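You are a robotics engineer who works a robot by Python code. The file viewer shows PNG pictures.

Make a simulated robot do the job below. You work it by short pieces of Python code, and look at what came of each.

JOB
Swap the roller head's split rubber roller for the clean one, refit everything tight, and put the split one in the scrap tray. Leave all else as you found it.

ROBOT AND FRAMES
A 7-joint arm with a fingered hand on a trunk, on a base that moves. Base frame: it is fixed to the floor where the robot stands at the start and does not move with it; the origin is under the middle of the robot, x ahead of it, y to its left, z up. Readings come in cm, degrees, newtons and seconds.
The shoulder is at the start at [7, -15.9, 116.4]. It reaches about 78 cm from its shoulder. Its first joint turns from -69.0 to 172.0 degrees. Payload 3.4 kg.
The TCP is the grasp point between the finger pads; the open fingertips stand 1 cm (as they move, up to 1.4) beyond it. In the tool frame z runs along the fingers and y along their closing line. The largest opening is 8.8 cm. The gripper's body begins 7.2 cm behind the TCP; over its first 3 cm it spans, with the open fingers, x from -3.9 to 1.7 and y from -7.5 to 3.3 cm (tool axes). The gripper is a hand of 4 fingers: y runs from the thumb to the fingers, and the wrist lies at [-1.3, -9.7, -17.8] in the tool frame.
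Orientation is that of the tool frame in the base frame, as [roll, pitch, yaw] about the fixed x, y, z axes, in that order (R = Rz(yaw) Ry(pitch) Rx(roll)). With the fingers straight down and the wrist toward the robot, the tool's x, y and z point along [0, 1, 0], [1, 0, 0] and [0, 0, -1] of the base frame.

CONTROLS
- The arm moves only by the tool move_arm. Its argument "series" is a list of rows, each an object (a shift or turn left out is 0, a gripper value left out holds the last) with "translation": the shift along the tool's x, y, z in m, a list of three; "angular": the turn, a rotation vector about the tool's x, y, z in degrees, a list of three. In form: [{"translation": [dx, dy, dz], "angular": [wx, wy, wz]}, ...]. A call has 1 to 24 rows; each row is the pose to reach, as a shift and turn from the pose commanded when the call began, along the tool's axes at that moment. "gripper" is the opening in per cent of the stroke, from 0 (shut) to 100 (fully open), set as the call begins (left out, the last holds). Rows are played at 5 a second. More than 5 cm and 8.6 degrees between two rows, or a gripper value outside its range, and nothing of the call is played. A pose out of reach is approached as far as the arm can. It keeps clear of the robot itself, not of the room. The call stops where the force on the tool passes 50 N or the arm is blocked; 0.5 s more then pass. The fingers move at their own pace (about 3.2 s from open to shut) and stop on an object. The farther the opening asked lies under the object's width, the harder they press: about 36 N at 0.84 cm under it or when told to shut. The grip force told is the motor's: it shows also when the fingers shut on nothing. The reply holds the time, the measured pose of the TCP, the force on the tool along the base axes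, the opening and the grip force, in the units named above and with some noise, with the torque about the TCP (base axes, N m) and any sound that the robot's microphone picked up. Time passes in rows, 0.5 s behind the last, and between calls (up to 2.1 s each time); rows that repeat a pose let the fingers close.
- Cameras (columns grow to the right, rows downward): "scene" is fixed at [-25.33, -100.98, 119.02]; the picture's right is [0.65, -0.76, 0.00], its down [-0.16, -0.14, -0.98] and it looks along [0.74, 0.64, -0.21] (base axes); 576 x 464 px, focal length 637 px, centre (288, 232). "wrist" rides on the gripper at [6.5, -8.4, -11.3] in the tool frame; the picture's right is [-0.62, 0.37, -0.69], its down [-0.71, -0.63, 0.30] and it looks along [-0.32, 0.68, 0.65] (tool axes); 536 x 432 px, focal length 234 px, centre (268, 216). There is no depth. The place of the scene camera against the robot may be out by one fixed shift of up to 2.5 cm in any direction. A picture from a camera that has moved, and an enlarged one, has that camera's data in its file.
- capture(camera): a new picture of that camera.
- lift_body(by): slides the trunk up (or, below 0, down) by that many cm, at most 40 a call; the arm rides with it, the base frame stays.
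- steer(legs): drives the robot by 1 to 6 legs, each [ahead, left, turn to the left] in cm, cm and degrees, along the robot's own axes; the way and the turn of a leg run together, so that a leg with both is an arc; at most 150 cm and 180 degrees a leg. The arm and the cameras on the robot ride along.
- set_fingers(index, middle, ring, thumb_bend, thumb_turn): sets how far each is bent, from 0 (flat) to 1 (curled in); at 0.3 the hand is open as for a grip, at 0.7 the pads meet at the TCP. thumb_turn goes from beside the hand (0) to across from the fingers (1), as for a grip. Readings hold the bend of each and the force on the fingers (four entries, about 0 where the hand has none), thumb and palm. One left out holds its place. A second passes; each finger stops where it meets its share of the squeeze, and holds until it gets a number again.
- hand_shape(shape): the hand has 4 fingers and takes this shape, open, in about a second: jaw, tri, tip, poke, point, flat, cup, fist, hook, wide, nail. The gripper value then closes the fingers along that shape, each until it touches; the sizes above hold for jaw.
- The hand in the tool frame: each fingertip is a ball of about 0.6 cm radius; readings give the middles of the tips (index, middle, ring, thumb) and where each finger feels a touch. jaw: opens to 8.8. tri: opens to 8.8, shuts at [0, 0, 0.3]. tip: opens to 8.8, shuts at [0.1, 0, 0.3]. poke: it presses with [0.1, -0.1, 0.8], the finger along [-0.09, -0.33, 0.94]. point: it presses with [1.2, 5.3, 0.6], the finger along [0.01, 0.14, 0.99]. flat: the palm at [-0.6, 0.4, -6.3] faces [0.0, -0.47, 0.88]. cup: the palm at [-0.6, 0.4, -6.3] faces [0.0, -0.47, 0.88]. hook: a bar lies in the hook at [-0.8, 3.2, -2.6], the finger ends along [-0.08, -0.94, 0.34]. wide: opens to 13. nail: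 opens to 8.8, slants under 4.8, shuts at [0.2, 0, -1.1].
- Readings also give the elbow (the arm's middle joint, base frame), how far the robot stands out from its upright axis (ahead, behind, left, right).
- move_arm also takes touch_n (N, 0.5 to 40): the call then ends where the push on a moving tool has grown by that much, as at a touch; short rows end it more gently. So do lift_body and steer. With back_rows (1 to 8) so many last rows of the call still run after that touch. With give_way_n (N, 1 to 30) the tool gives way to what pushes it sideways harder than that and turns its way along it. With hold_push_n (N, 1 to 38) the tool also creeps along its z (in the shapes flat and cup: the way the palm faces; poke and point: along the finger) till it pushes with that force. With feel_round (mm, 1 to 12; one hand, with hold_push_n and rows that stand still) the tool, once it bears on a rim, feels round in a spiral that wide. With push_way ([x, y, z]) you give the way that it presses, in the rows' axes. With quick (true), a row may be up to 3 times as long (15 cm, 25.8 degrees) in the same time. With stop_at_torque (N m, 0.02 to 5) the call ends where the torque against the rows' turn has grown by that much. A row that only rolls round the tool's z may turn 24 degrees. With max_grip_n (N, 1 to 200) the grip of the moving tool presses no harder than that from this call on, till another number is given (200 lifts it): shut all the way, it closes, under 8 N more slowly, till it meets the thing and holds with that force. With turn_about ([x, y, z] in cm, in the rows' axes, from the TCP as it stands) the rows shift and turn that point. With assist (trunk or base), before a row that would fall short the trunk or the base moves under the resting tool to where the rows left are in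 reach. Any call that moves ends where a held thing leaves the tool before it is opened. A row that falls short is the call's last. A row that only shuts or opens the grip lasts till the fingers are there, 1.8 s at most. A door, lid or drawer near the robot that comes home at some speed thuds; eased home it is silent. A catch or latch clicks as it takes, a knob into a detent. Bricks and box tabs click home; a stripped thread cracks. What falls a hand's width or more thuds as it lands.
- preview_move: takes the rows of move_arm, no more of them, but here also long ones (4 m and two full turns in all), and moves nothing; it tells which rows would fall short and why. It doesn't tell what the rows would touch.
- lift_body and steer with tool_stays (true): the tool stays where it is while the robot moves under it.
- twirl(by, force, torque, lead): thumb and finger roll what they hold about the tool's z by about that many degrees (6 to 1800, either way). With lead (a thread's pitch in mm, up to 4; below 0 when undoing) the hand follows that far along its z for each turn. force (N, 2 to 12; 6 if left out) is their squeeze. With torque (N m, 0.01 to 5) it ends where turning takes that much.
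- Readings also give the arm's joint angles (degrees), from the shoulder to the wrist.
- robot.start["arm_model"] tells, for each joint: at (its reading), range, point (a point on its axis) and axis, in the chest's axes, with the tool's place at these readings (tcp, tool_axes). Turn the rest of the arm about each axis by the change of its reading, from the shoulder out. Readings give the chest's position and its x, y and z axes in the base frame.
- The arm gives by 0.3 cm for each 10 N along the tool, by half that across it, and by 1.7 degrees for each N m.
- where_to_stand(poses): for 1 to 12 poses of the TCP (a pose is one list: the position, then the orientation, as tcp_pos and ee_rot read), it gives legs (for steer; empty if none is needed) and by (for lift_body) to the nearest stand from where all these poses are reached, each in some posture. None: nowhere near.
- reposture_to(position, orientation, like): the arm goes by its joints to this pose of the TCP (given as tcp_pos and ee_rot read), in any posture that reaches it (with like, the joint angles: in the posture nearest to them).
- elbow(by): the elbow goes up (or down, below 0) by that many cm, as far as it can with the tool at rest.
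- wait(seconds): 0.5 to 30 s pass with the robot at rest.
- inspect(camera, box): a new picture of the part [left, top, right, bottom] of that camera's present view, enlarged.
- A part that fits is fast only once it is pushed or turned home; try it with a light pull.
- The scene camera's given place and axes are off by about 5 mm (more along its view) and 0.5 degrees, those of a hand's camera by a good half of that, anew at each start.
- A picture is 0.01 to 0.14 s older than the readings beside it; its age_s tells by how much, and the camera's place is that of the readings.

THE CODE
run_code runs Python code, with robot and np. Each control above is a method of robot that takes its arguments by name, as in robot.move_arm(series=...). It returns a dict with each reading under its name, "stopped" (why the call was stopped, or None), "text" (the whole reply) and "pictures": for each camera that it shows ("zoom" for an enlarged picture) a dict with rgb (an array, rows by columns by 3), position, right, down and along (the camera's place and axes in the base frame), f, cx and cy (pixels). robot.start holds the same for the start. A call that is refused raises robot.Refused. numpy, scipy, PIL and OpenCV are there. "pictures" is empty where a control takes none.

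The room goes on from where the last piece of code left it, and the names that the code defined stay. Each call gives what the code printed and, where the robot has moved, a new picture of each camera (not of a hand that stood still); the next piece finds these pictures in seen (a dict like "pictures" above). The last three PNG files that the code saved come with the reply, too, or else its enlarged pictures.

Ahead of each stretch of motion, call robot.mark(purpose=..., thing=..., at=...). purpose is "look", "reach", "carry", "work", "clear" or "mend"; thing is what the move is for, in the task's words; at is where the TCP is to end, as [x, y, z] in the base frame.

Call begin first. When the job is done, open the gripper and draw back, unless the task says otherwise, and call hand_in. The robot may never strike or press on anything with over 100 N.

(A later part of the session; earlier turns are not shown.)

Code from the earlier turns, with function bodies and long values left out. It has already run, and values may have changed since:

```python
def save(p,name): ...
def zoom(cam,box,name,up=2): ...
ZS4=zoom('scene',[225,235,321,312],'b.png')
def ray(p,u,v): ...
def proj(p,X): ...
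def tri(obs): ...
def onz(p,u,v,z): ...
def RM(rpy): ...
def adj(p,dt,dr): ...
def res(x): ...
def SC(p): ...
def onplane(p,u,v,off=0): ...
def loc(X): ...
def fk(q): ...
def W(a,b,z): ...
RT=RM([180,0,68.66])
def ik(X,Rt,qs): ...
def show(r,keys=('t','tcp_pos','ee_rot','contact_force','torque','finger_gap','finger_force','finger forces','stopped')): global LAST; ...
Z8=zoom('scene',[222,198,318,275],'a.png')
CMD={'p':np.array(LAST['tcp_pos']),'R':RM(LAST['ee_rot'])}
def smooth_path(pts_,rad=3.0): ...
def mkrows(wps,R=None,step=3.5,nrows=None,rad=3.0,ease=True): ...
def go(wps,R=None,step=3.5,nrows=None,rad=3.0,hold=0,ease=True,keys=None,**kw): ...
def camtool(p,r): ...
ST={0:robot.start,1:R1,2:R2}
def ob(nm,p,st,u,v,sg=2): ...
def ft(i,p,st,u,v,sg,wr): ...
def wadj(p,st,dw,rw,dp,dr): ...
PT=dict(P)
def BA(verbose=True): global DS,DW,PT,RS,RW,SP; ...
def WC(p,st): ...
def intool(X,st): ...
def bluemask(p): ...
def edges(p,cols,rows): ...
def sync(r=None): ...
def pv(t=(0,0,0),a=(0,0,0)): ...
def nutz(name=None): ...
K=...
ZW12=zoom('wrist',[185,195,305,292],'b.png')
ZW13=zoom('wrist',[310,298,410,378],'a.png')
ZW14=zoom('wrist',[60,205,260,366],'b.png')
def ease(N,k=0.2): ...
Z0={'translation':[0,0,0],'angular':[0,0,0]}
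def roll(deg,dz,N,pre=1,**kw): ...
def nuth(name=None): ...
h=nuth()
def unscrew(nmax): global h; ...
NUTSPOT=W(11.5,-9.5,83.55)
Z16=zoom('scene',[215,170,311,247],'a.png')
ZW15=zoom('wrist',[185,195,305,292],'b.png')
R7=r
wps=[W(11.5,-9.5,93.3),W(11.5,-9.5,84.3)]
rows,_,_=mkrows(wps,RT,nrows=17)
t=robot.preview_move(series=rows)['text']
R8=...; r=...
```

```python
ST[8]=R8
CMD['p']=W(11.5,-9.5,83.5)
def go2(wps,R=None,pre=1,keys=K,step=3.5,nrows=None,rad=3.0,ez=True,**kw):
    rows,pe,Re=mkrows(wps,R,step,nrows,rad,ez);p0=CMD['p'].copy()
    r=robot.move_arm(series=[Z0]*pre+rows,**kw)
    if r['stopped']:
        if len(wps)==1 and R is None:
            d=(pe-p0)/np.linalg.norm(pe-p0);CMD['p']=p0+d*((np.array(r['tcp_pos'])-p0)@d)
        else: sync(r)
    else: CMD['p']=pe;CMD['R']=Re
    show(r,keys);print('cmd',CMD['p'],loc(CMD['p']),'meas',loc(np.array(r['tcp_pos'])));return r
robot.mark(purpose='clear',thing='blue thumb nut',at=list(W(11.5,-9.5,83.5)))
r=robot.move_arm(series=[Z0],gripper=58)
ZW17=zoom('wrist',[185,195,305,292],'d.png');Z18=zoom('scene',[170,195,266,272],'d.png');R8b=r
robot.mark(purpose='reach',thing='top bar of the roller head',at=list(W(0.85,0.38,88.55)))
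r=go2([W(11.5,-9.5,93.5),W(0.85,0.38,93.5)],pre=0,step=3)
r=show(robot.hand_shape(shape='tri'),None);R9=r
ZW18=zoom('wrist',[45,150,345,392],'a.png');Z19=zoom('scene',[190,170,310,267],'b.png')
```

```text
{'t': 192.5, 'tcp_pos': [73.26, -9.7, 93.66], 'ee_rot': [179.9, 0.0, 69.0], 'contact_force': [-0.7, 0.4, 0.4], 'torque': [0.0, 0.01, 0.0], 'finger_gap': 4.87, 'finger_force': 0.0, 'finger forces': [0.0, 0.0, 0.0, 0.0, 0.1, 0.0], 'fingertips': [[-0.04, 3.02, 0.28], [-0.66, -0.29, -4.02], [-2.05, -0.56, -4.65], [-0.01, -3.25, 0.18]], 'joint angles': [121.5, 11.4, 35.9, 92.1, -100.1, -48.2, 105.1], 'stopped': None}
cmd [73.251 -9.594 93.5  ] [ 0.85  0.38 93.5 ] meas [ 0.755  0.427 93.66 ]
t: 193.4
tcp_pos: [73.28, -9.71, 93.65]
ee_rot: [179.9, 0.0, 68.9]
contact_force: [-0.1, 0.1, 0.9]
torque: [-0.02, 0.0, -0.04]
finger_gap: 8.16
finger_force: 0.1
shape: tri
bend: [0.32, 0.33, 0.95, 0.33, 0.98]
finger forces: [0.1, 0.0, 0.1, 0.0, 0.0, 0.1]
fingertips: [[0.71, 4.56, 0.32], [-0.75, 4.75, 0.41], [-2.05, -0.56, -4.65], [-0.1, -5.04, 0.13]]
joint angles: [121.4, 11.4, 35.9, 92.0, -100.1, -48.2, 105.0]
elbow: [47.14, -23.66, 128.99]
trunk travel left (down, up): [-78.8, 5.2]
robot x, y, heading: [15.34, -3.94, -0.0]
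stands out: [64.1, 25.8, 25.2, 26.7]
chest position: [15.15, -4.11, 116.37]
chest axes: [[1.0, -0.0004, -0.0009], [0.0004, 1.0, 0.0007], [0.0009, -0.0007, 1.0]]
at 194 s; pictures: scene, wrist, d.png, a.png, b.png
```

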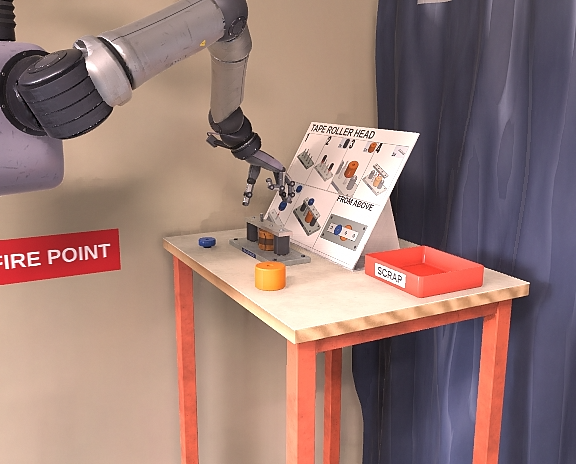

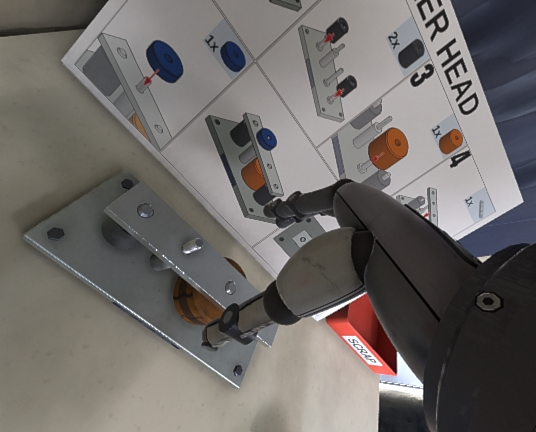

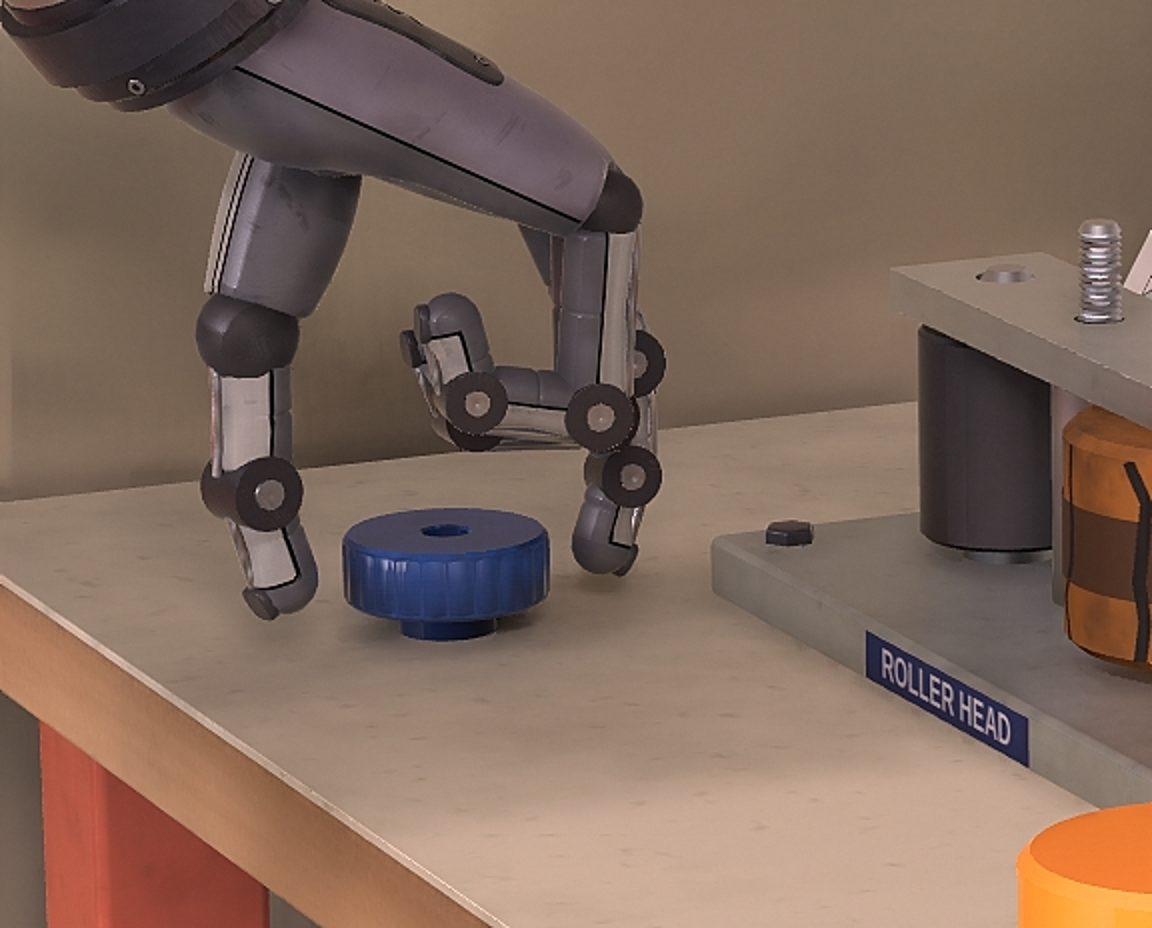

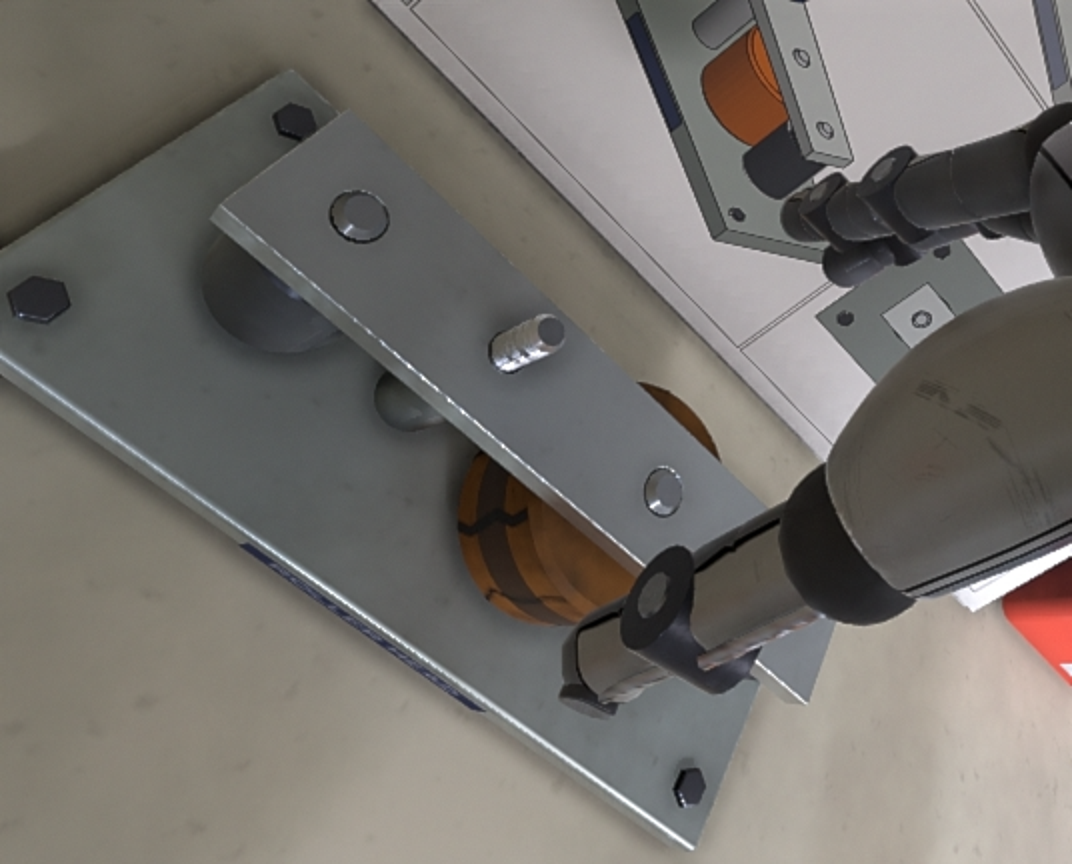

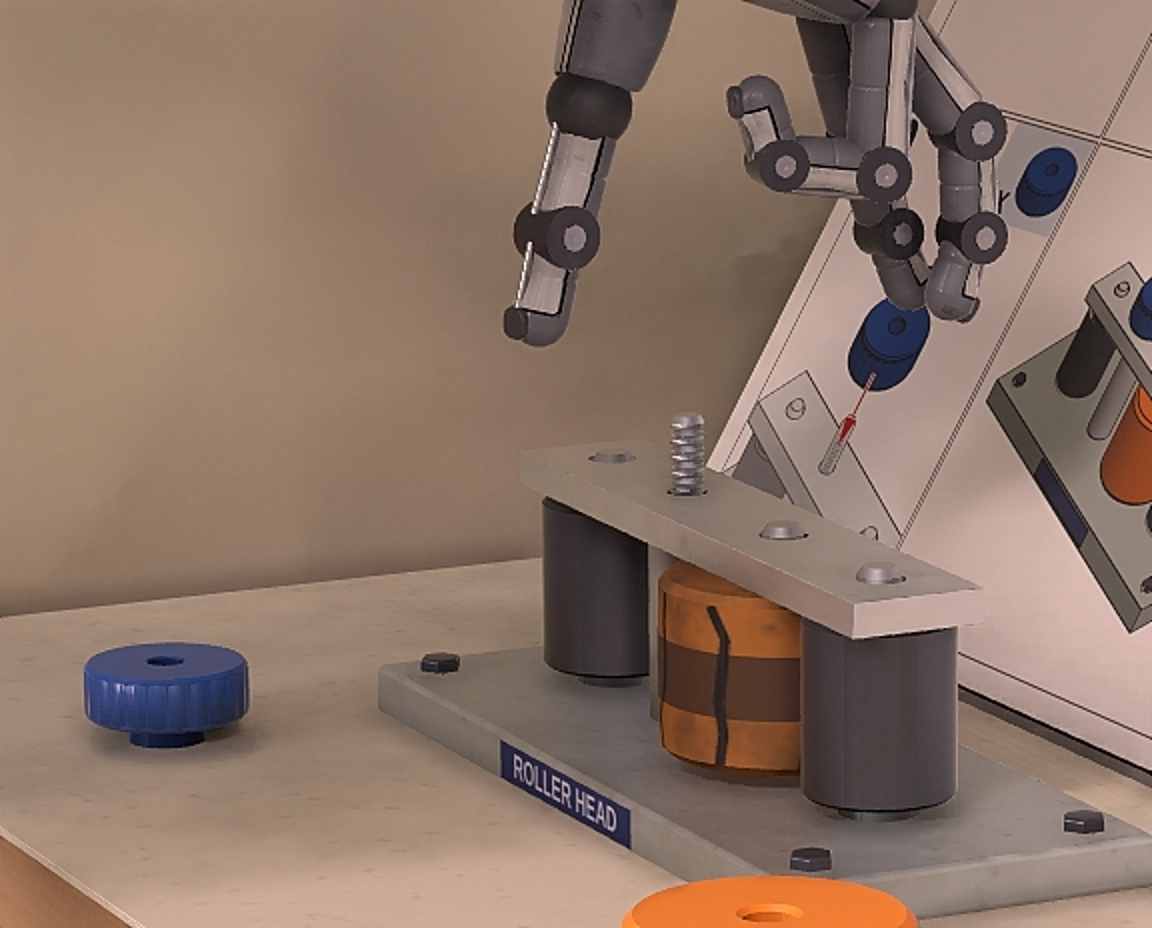

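```python
ST[9]=R9
ob('hole',ZW13,6,698,433,2)
for k,u,v in[('boltFL',228,693),('boltBL',274,139),('pinL',668,323)]:ob(k,ZW14,6,u,v,1.5)
ob('nut5',ZW12,6,644,570,2);ob('boltFL',ZW15,7,269,179,2)
for k,u,v in[('boltFL',40,298),('boltBL',296,119),('boltFR',692,787),('pinL',364,214),('pinM',667,491),('stud',550,331)]:ob(k,ZW18,9,u,v,1.5)
ob('stud',Z16,None,559.5,523,1.5)
BA();print(SP[9],loc(np.array(R9['tcp_pos'])+SP[9][:3]))
d=PT['pinL']-PT['pinR'];print(np.degrees(np.arctan2(d[1],d[0])));d=PT['boltFL']-PT['boltFR'];print(np.degrees(np.arctan2(d[1],d[0])))
# roller heights: near rim points
def rim(p,c,rad,u,v):
    o,d=ray(p,u,v);dh=np.linalg.norm(d[:2]);e=d[:2]/dh;m=c[:2]-o[:2];t=m@e-np.sqrt(max(0,rad**2-(m@m-(m@e)**2)));return (o+d*t/dh)
c=SC(ZS4);print('clean dia',(728-358)/7649*((PT['hole']-c['position'])@c['along']),'bottom',rim(c,PT['hole'],2.55,543,674))
print('old bottom',rim(SC(Z8),PT['pinM'],2.55,590,638),'top',rim(SC(Z8),PT['pinM'],2.55,540,402))
```

```text
cost 47.597762216151374 cal [-0.04   0.035 -1.115 -0.551  0.38   0.045  0.     0.01  -0.256  0.006  0.085  0.086] 
sd [0.221 0.127 0.101 0.053 0.069 0.052 0.038 0.032 0.04  0.077 0.079 0.068]
[('pinR', 2, array([ 2.601, -4.473])), ('barBL', 3, array([ 2.334, -0.261])), ('pinR', 3, array([0.699, 3.091])), ('ft', 0, 2, True, array([ 5.571, -7.371])), ('ft', 0, 3, False, array([-7.063,  2.618]))]
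barBL [77.776 -2.256 88.587] [ 9.332  1.924 88.587] [0.037 0.034 0.036]
barBR [ 71.612 -18.193  88.585] [-7.755  1.983 88.585] [0.121 0.104 0.036]
barFL [74.862 -1.128 88.588] [ 9.322 -1.201 88.588] [0.029 0.032 0.033]
barFR [ 68.804 -16.922  88.585] [-7.593 -1.095 88.585] [0.035 0.039 0.032]
boltBL [79.821 -1.84  83.56 ] [10.464  3.678 83.56 ] [0.032 0.03  0.039]
boltBR [ 72.775 -20.106  83.556] [-9.113  3.763 83.556] [0.084 0.064 0.038]
boltFL [73.691  0.539 83.559] [10.449 -2.898 83.559] [0.024 0.03  0.036]
boltFR [ 66.652 -17.715  83.556] [-9.115 -2.811 83.556] [0.04  0.041 0.036]
card [ 73.606 -32.005  82.577] [-19.894   8.868  82.577] [0.174 0.099 0.113]
hole [ 56.229 -26.07   86.079] [-20.691  -9.478  86.079] [0.064 0.054 0.04 ]
holeL [75.735 -3.256 88.589] [ 7.658  0.387 88.589] [0.027 0.029 0.036]
holeR [ 70.855 -15.903  88.592] [-5.897  0.445 88.592] [0.039 0.042 0.033]
lab1 [ 72.485 -37.963  85.374] [-25.851   9.992  85.374] [0.134 0.071 0.079]
lab2 [ 69.232 -46.37   85.374] [-34.866  10.022  85.374] [0.122 0.061 0.079]
lab3 [ 69.236 -46.365  83.019] [-34.86   10.024  83.019] [0.135 0.065 0.098]
lab4 [ 72.501 -37.964  82.983] [-25.847  10.007  82.983] [0.159 0.081 0.106]
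nut [74.303 -7.001 90.481] [ 3.648  0.416 90.481] [0.022 0.023 0.032]
nut4 [74.3   -7.004 90.603] [ 3.644  0.415 90.603] [0.023 0.024 0.033]
nut5 [74.303 -7.001 90.786] [ 3.649  0.416 90.786] [0.022 0.024 0.032]
pinL [75.745 -3.278 88.775] [ 7.641  0.405 88.775] [0.023 0.026 0.033]
pinM [ 72.541 -11.543  88.77 ] [-1.223  0.428 88.77 ] [0.029 0.029 0.032]
pinR [ 70.817 -15.884  88.769] [-5.894  0.403 88.769] [0.033 0.037 0.031]
stud [74.303 -6.989 90.395] [ 3.659  0.412 90.395] [0.024 0.024 0.034]
tabBR [ 89.982 -60.731  82.017] [-40.69   34.575  82.017] [0.199 0.085 0.082]
tabFR [ 43.313 -42.885  82.015] [-41.054 -15.388  82.015] [0.079 0.07  0.081]
[-0.014 -0.052 -0.006 -0.026  0.009 -0.018] [ 0.7    0.456 93.644]
68.6471248175981
68.91236015164343
clean dia 5.564098982003634 bottom [ 54.348 -27.791  82.069]
old bottom [ 70.592 -13.187  83.677] top [ 70.149 -12.427  87.891]
at 194 s; pictures: none, as the robot has not moved
```

```python
CMD['p']=np.array(R9['tcp_pos'])+SP[9][:3];CMD['R']=RM([179.9,0,68.92])
RT=RM([180,0,68.7])
BARG=W(0.86,0.43,88.57)
r=go2([BARG],RT,pre=0,nrows=7,gripper=52);R10=r
Z20=zoom('scene',[215,180,311,257],'a.png');ZW19=zoom('wrist',[100,160,380,386],'b.png')
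```

```text
{'t': 195.4, 'tcp_pos': [73.25, -9.44, 88.49], 'ee_rot': [180.0, 0.1, 68.3], 'contact_force': [1.1, 0.1, -0.5], 'torque': [-0.02, 0.0, 0.03], 'finger_gap': 4.55, 'finger_force': 0.0, 'finger forces': [0.1, 0.0, 0.0, 0.1, 0.0, 0.1], 'fingertips': [[0.79, 2.9, 0.33], [-0.73, 2.92, 0.27], [-2.02, -0.61, -4.74], [0.0, -2.97, 0.37]], 'joint angles': [114.4, 9.1, 34.3, 89.0, -106.2, -46.6, 111.4], 'stopped': None}
cmd [73.301 -9.603 88.57 ] [ 0.86  0.43 88.57] meas [ 0.994  0.323 88.49 ]
at 195 s; pictures: scene, wrist, a.png, b.png
```

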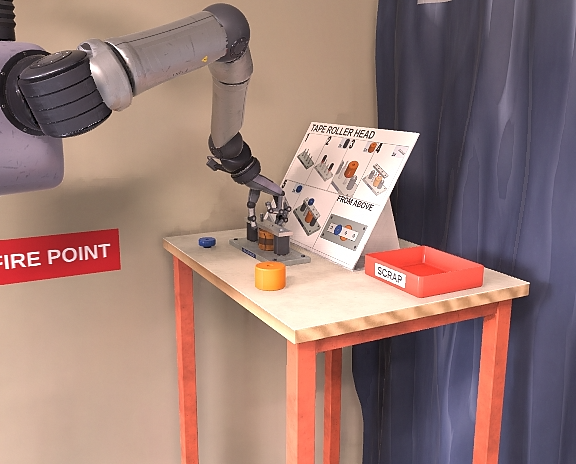

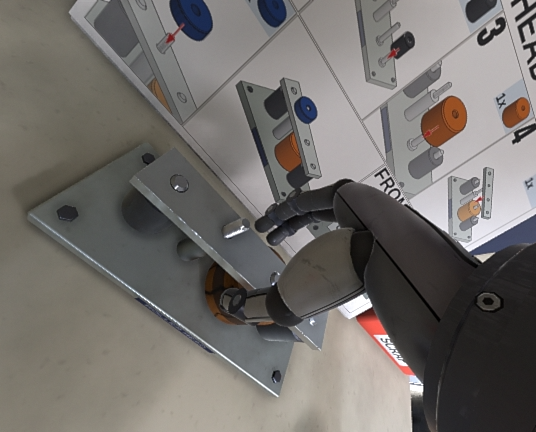

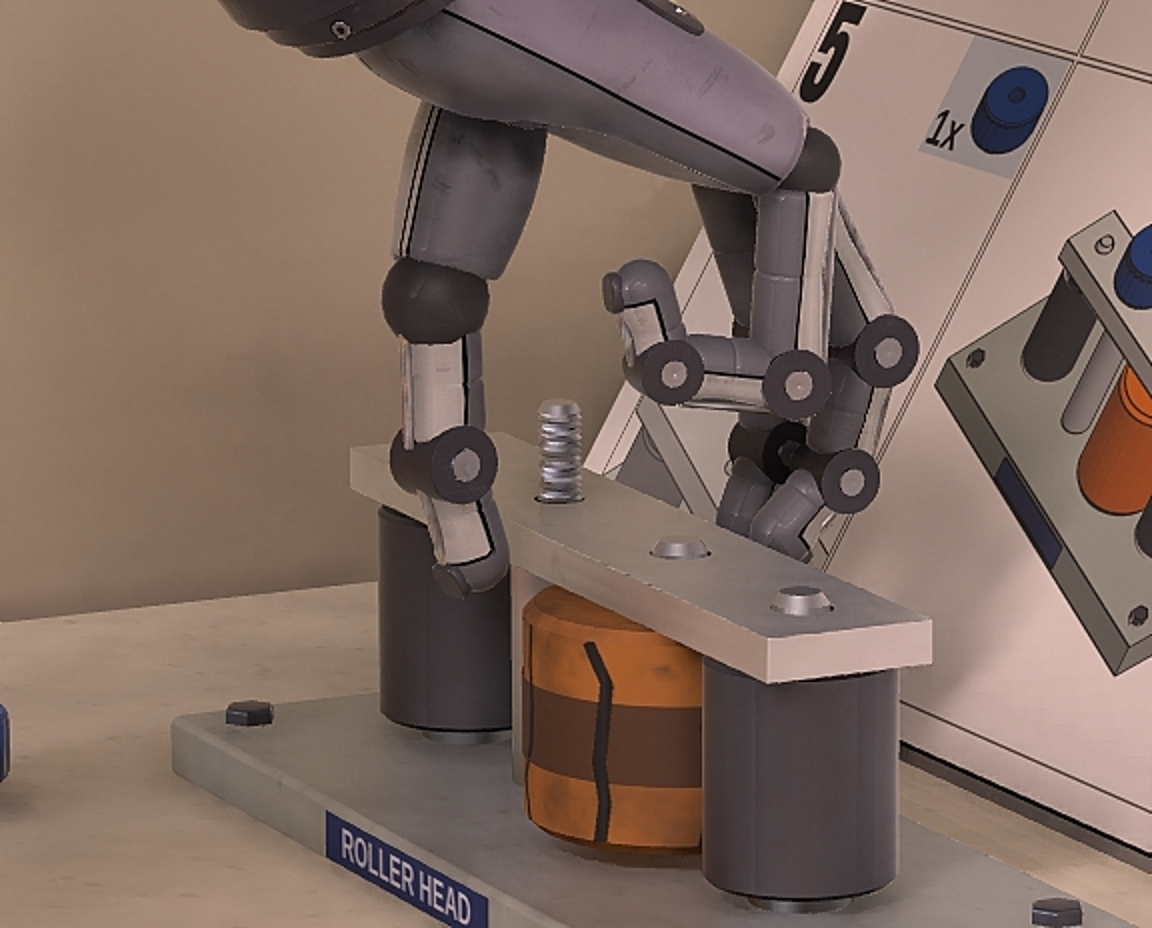

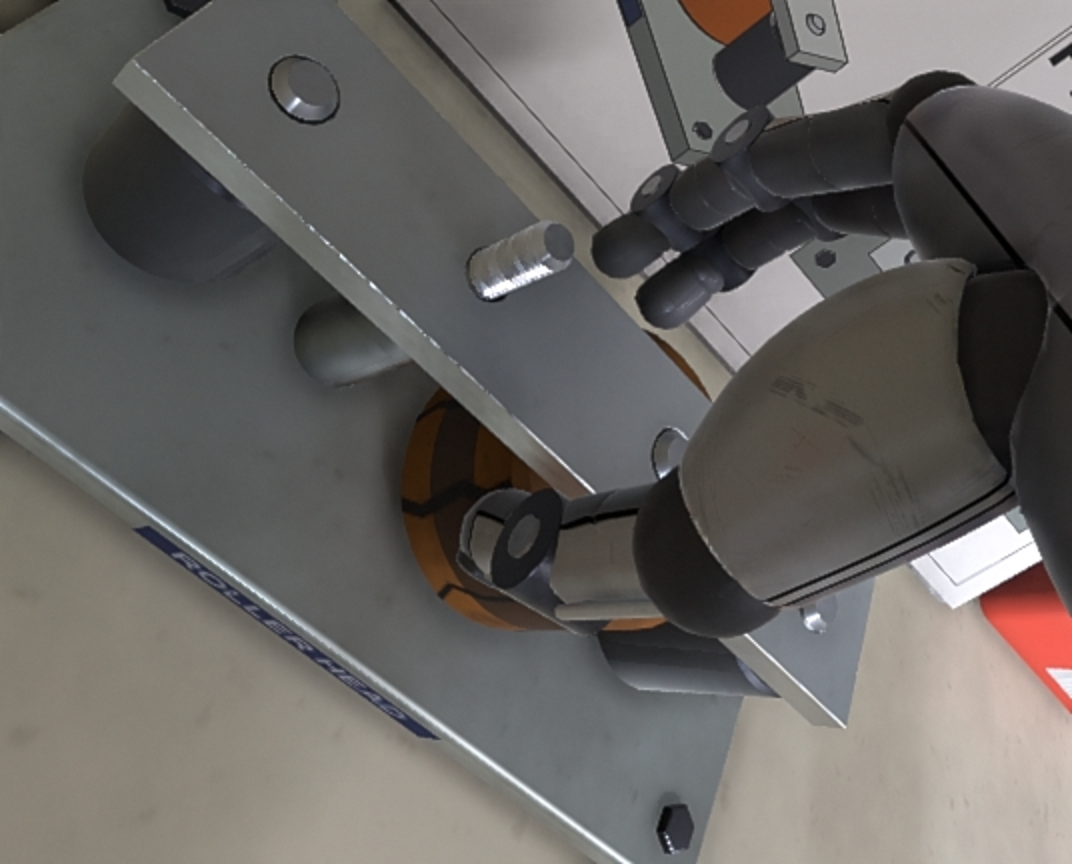

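```python
r=show(robot.move_arm(series=[Z0],gripper=0,max_grip_n=16),None);R11=r
Z21=zoom('scene',[215,180,311,257],'a.png');ZW20=zoom('wrist',[100,160,380,386],'b.png')
```

```text
t: 197.3
tcp_pos: [73.24, -9.42, 88.48]
ee_rot: [180.0, 0.1, 68.3]
contact_force: [-0.2, 0.0, 0.3]
mean force: [0.43, 0.05, 0.16]
torque: [0.02, -0.01, -0.02]
finger_gap: 2.69
finger_force: 16.1
shape: tri
bend: [0.57, 0.57, 0.99, 0.59, 1.0]
finger forces: [10.0, 4.5, 0.0, 0.1, 14.6, 0.0]
fingertips: [[0.63, 2.1, 0.29], [-0.84, 2.11, 0.16], [-2.12, -0.6, -5.23], [-0.05, -1.88, 0.23]]
touch: [[0.68, 1.69, 0.36], [-0.85, 1.73, 0.27], -, [-0.02, -1.56, 0.2]]
joint angles: [114.4, 9.1, 34.3, 89.0, -106.2, -46.6, 111.5]
elbow: [48.3, -22.46, 125.93]
joints allow a turn about the tool's z of: [80.0, -130.0]
trunk travel left (down, up): [-78.8, 5.2]
robot x, y, heading: [15.34, -3.94, -0.0]
stands out: [63.1, 25.8, 25.2, 25.6]
chest position: [15.15, -4.1, 116.4]
chest axes: [[1.0, -0.0003, -0.001], [0.0003, 1.0, 0.0007], [0.001, -0.0007, 1.0]]
at 197 s; pictures: scene, wrist, a.png, b.png
```

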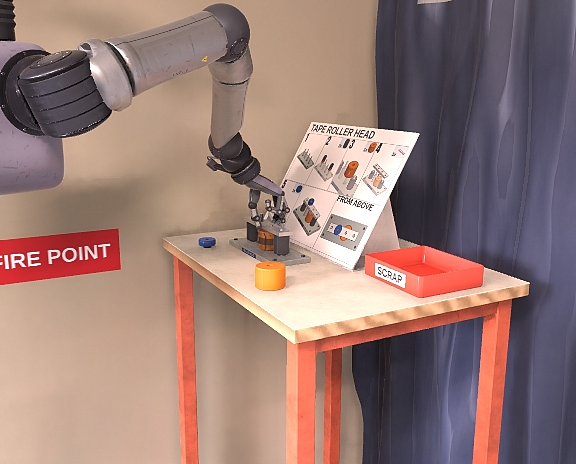

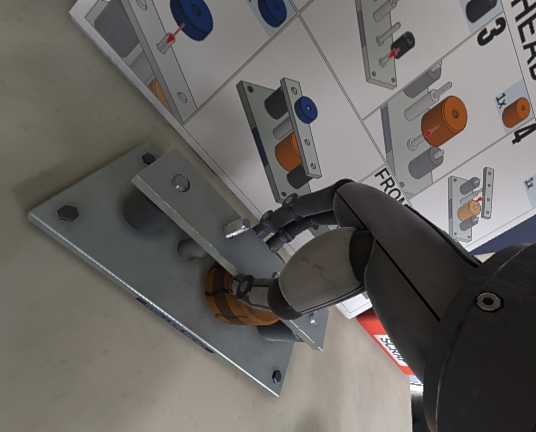

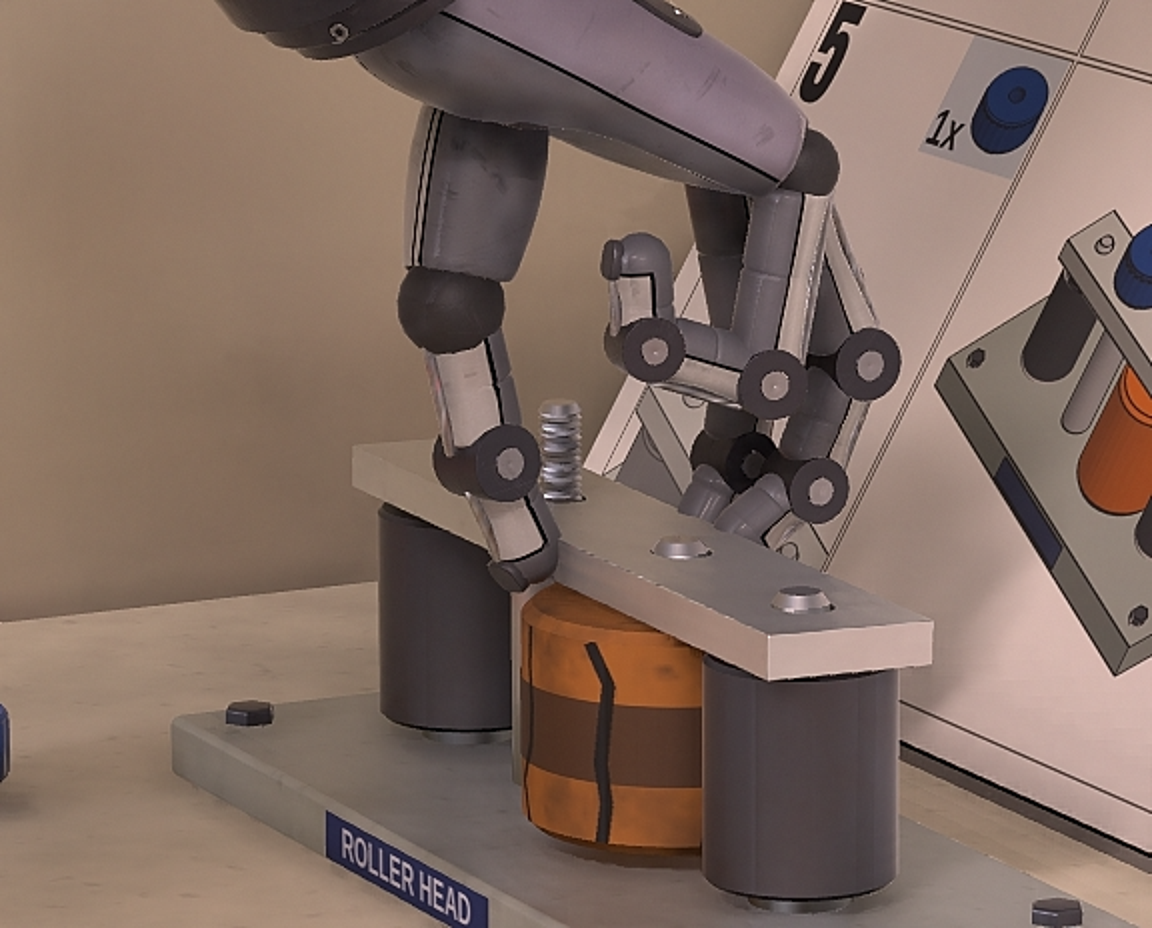

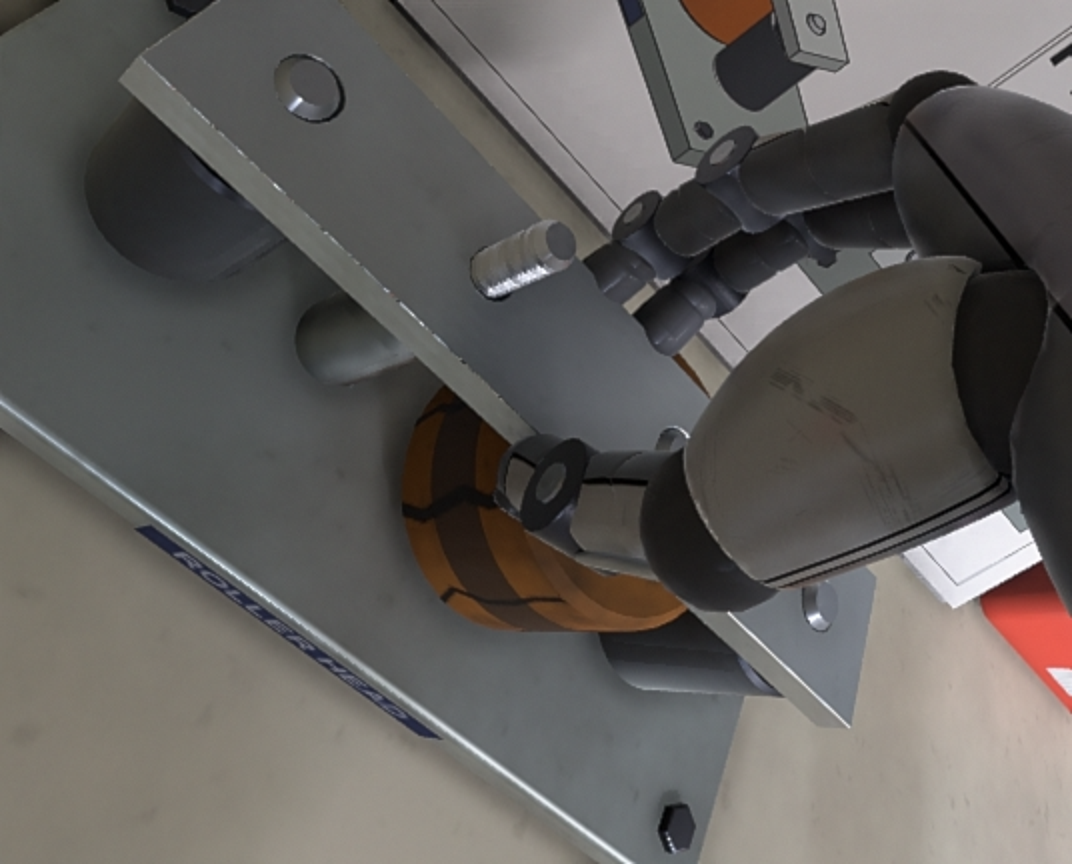

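```python
BARSPOT=W(-2.0,-9.7,82.75)
robot.mark(purpose='carry',thing='top bar: off the pins and onto the table',at=list(BARSPOT))
r=go2([BARG+[0,0,4.0]],pre=0,nrows=10,touch_n=9);R12=r
Z22=zoom('scene',[215,170,311,247],'a.png');ZW21=zoom('wrist',[100,160,380,386],'b.png')
```

```text
{'t': 199.7, 'tcp_pos': [73.24, -9.53, 92.28], 'ee_rot': [180.0, 0.1, 68.4], 'contact_force': [-0.6, -0.7, 0.0], 'torque': [0.0, -0.01, -0.05], 'finger_gap': 2.62, 'finger_force': 15.8, 'finger forces': [9.8, 4.9, 0.0, 0.1, 14.8, 0.1], 'fingertips': [[0.63, 2.1, 0.29], [-0.84, 2.11, 0.16], [-2.1, -0.4, -5.51], [-0.14, -1.88, 0.2]], 'joint angles': [119.8, 10.6, 35.5, 91.3, -101.2, -48.0, 106.9], 'stopped': None}
cmd [73.301 -9.603 92.57 ] [ 0.86  0.43 92.57] meas [ 0.906  0.346 92.28 ]
at 200 s; pictures: scene, wrist, a.png, b.png
```

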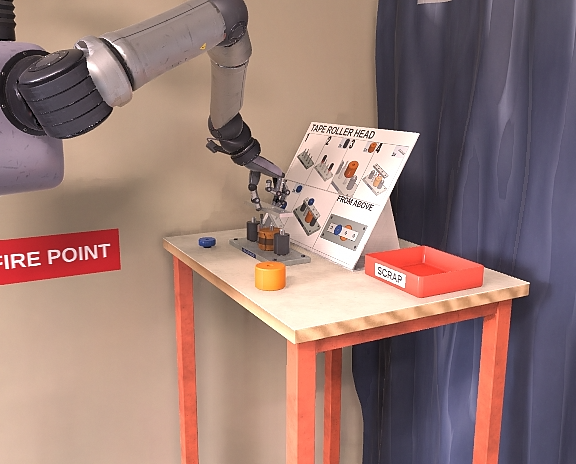

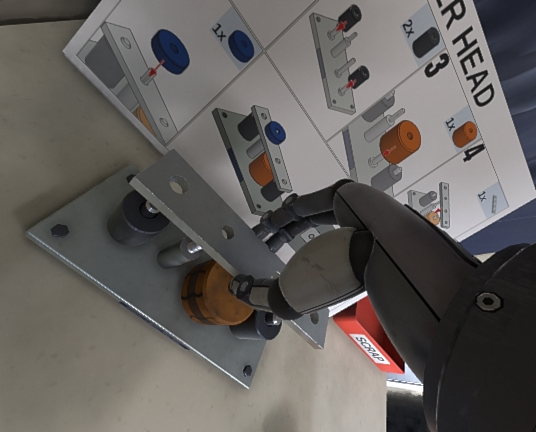

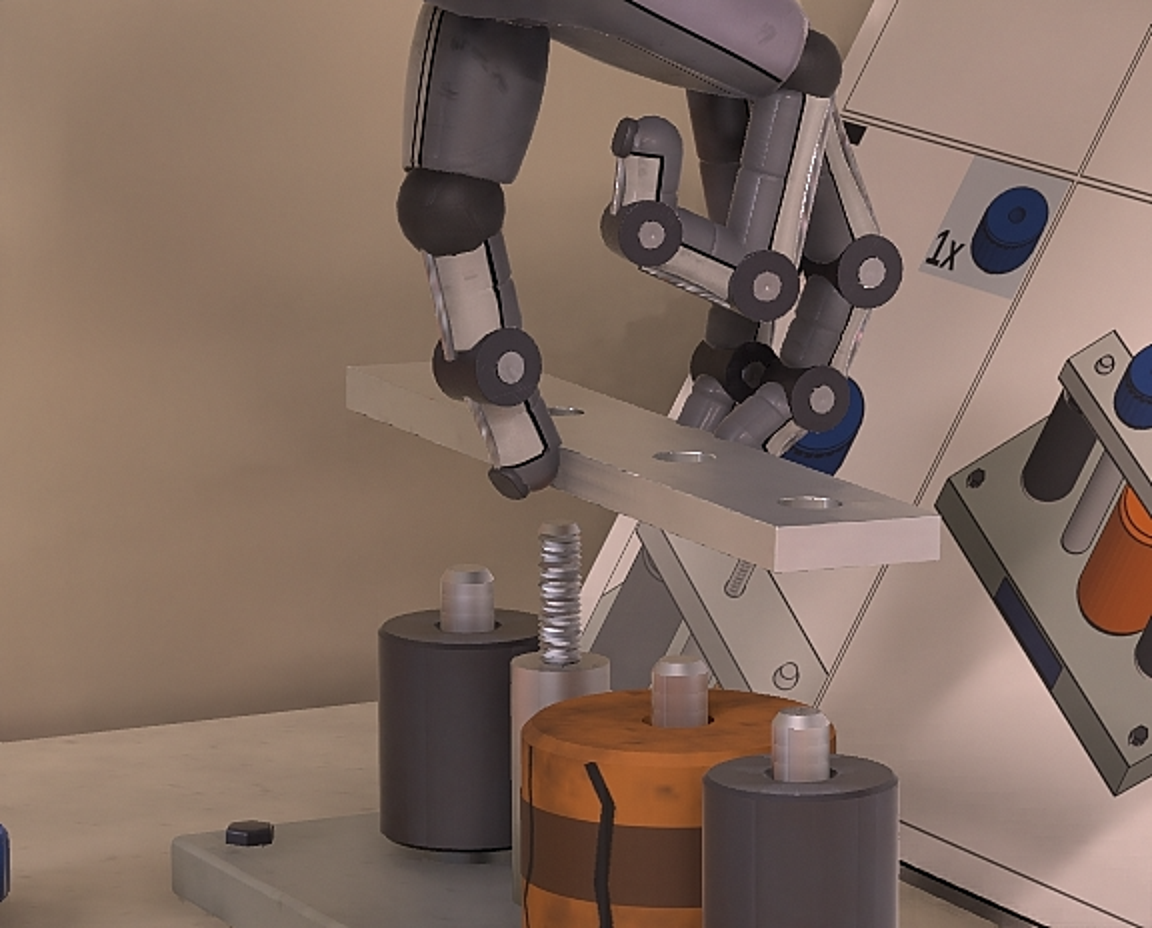

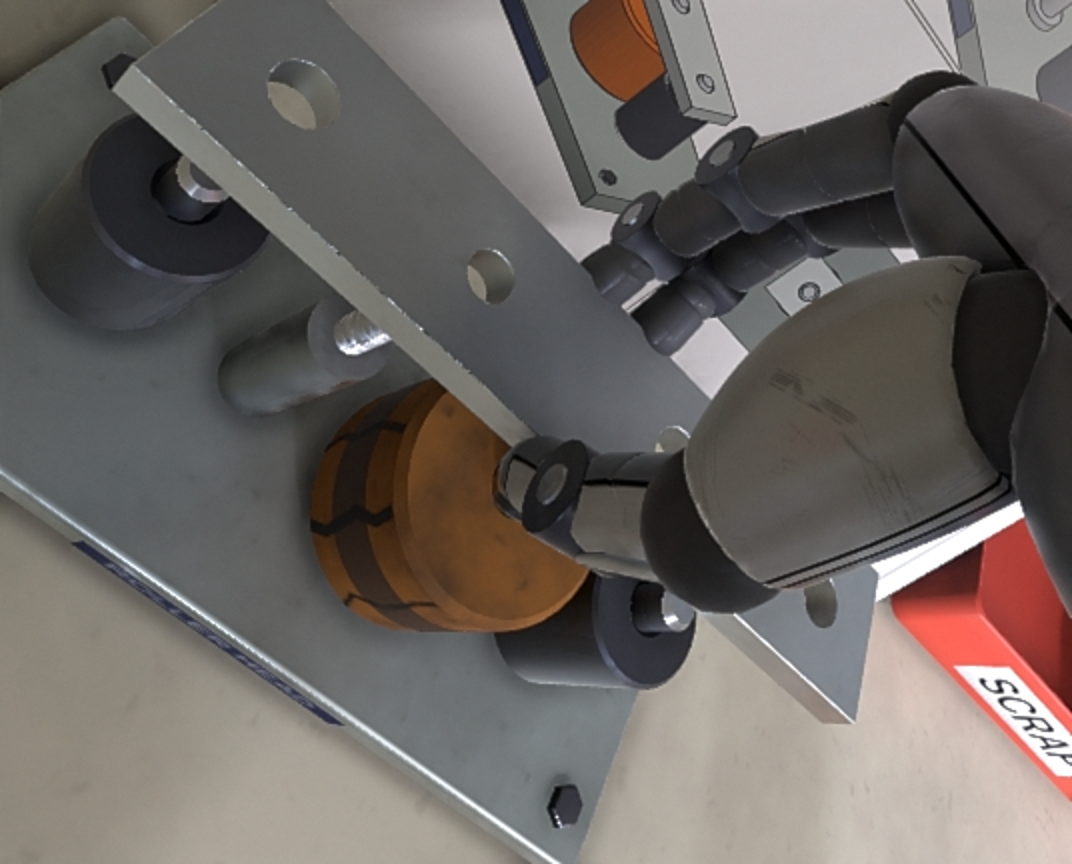

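```python
r=go2([W(-2,-9.7,92.6),W(-2,-9.7,83.7)],pre=0,step=2.6,rad=2.5)
r=go2([W(-2,-9.7,82.5)],pre=0,nrows=7,ez=False,touch_n=3,keys=None);R13=r
Z23=zoom('scene',[185,210,281,287],'a.png');ZW22=zoom('wrist',[100,140,380,366],'b.png')
```

```text
{'t': 202.2, 'tcp_pos': [62.9, -8.42, 83.59], 'ee_rot': [180.0, 0.1, 68.3], 'contact_force': [0.6, 0.3, -1.6], 'torque': [0.02, 0.0, 0.04], 'finger_gap': 2.62, 'finger_force': 16.5, 'finger forces': [9.8, 4.9, 0.0, 0.0, 14.5, 0.0], 'fingertips': [[0.63, 2.1, 0.29], [-0.84, 2.11, 0.16], [-2.1, -0.4, -5.51], [-0.14, -1.88, 0.2]], 'joint angles': [114.1, 6.8, 31.8, 110.1, -123.2, -53.6, 139.8], 'stopped': None}
cmd [62.825 -8.58  83.7  ] [-2.  -9.7 83.7] meas [-1.823 -9.688 83.59 ]
t: 204.0
tcp_pos: [62.78, -8.31, 83.08]
ee_rot: [179.9, 0.1, 68.4]
contact_force: [-0.1, -0.6, -0.5]
torque: [-0.02, -0.04, 0.01]
finger_gap: 2.62
finger_force: 16.0
shape: tri
bend: [0.57, 0.57, 1.0, 0.6, 1.0]
finger forces: [10.8, 4.7, 0.1, 0.1, 14.5, 0.0]
fingertips: [[0.63, 2.1, 0.29], [-0.84, 2.11, 0.16], [-2.1, -0.4, -5.51], [-0.14, -1.88, 0.2]]
touch: [[0.75, 1.77, 0.33], [-0.78, 1.77, 0.25], -, [-0.07, -1.48, 0.22]]
joint angles: [113.2, 6.5, 31.5, 109.6, -124.0, -53.7, 140.5]
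elbow: [48.67, -21.56, 125.54]
joints allow a turn about the tool's z of: [130.0, -210.0]
trunk travel left (down, up): [-78.8, 5.2]
robot x, y, heading: [15.34, -3.94, -0.0]
stands out: [52.7, 25.8, 25.2, 25.2]
chest position: [15.14, -4.11, 116.4]
chest axes: [[1.0, -0.0004, -0.0008], [0.0004, 1.0, 0.0007], [0.0008, -0.0007, 1.0]]
stopped in row 7: the force on the tool changed by as much as was asked; the commanded pose now lies on the row's line, as far along as the tool got
cmd [62.825 -8.58  83.08 ] [-2.   -9.7  83.08] meas [-1.765 -9.84  83.08 ]
at 204 s; pictures: scene, wrist, a.png, b.png
```

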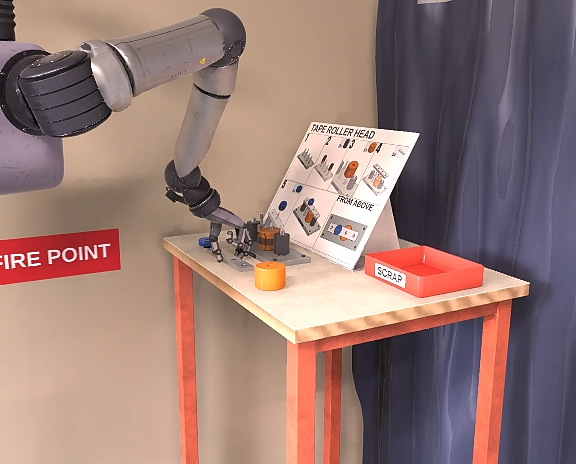

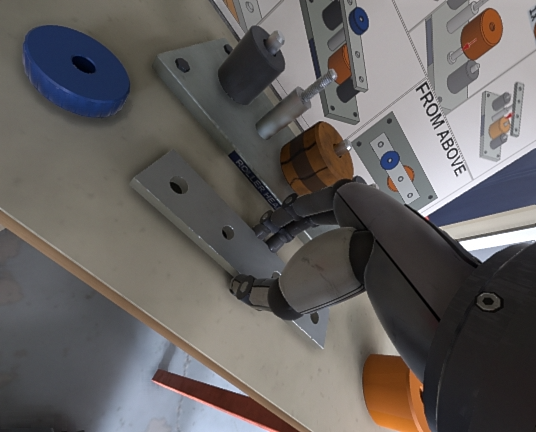

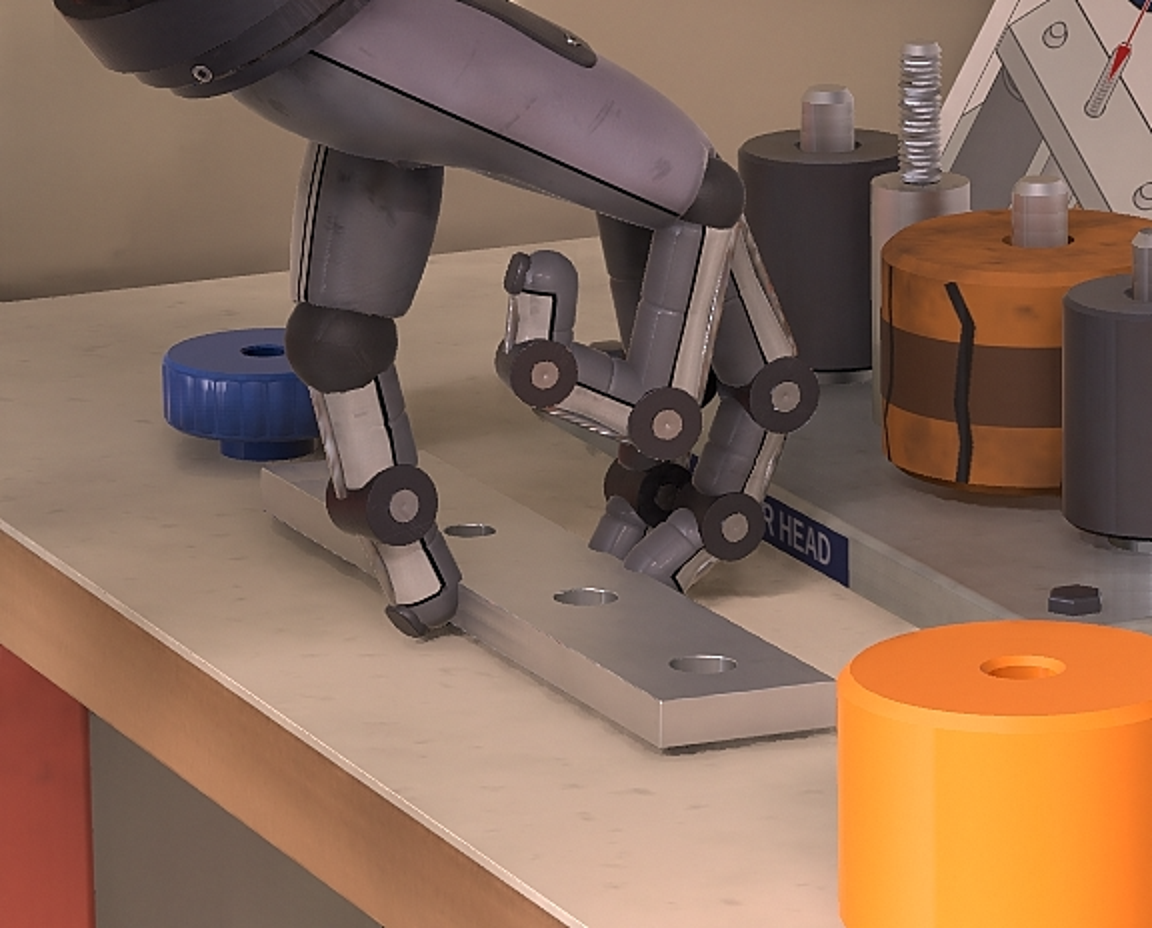

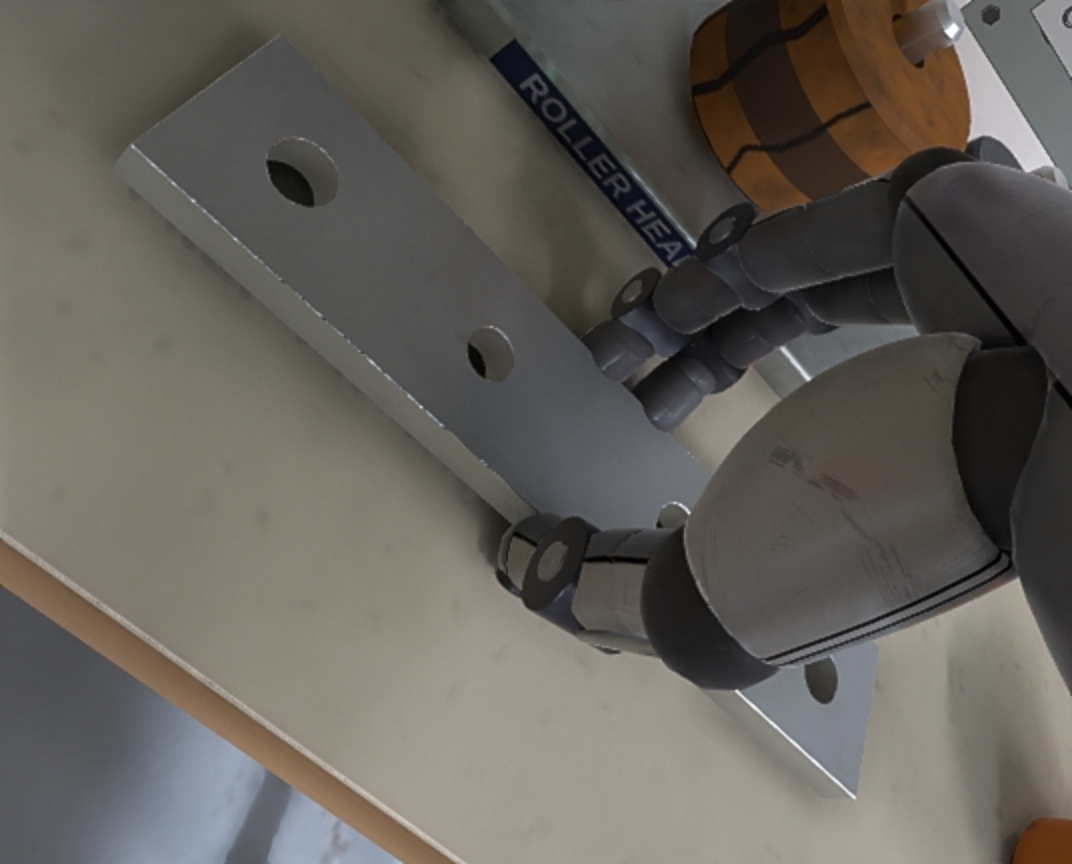

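```python
robot.mark(purpose='clear',thing='top bar',at=list(W(-2,-9.7,86)))
r=robot.move_arm(series=[Z0],gripper=48);R14=r;show(r,K)
ZW23=zoom('wrist',[100,140,380,366],'c.png')
OLDG=W(-1.3,0.44,86.8)
robot.mark(purpose='reach',thing='split rubber roller',at=list(OLDG))
r=go2([W(-2,-9.7,86.5)],pre=0,nrows=2,ez=False,keys=('tcp_pos','stopped')) if False else None
r=go2([W(-2,-10.2,92.5),W(-1.3,0.44,92.5),OLDG],pre=0,step=2.4,rad=1.8,gripper=82);R15=r
Z24=zoom('scene',[205,195,311,280],'a.png');ZW24=zoom('wrist',[100,140,380,366],'b.png')
```

```text
{'t': 205.3, 'tcp_pos': [62.78, -8.3, 83.1], 'ee_rot': [180.0, 0.1, 68.4], 'contact_force': [-0.4, 0.1, 0.3], 'torque': [-0.04, 0.0, 0.02], 'finger_gap': 4.27, 'finger_force': 0.1, 'finger forces': [0.0, 0.1, 0.0, 0.0, 0.0, 0.0], 'fingertips': [[0.73, 2.74, 0.3], [-0.71, 2.65, 0.34], [-2.09, -0.56, -4.71], [-0.03, -2.79, 0.3]], 'joint angles': [113.2, 6.5, 31.5, 109.5, -123.9, -53.6, 140.3], 'stopped': None}
{'t': 208.4, 'tcp_pos': [72.52, -11.5, 86.73], 'ee_rot': [180.0, 0.1, 68.4], 'contact_force': [-0.3, 0.3, -0.3], 'torque': [-0.01, -0.02, 0.0], 'finger_gap': 7.18, 'finger_force': 0.2, 'finger forces': [0.1, 0.0, 0.1, 0.1, 0.1, 0.0], 'fingertips': [[0.68, 4.18, 0.3], [-0.74, 4.23, 0.31], [-2.09, -0.64, -4.59], [-0.1, -4.32, 0.26]], 'joint angles': [114.4, 9.7, 30.2, 91.5, -110.0, -43.3, 116.1], 'stopped': None}
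cmd [ 72.524 -11.619  86.8  ] [-1.3   0.44 86.8 ] meas [-1.191  0.393 86.73 ]
at 208 s; pictures: scene, wrist, c.png, a.png, b.png
```

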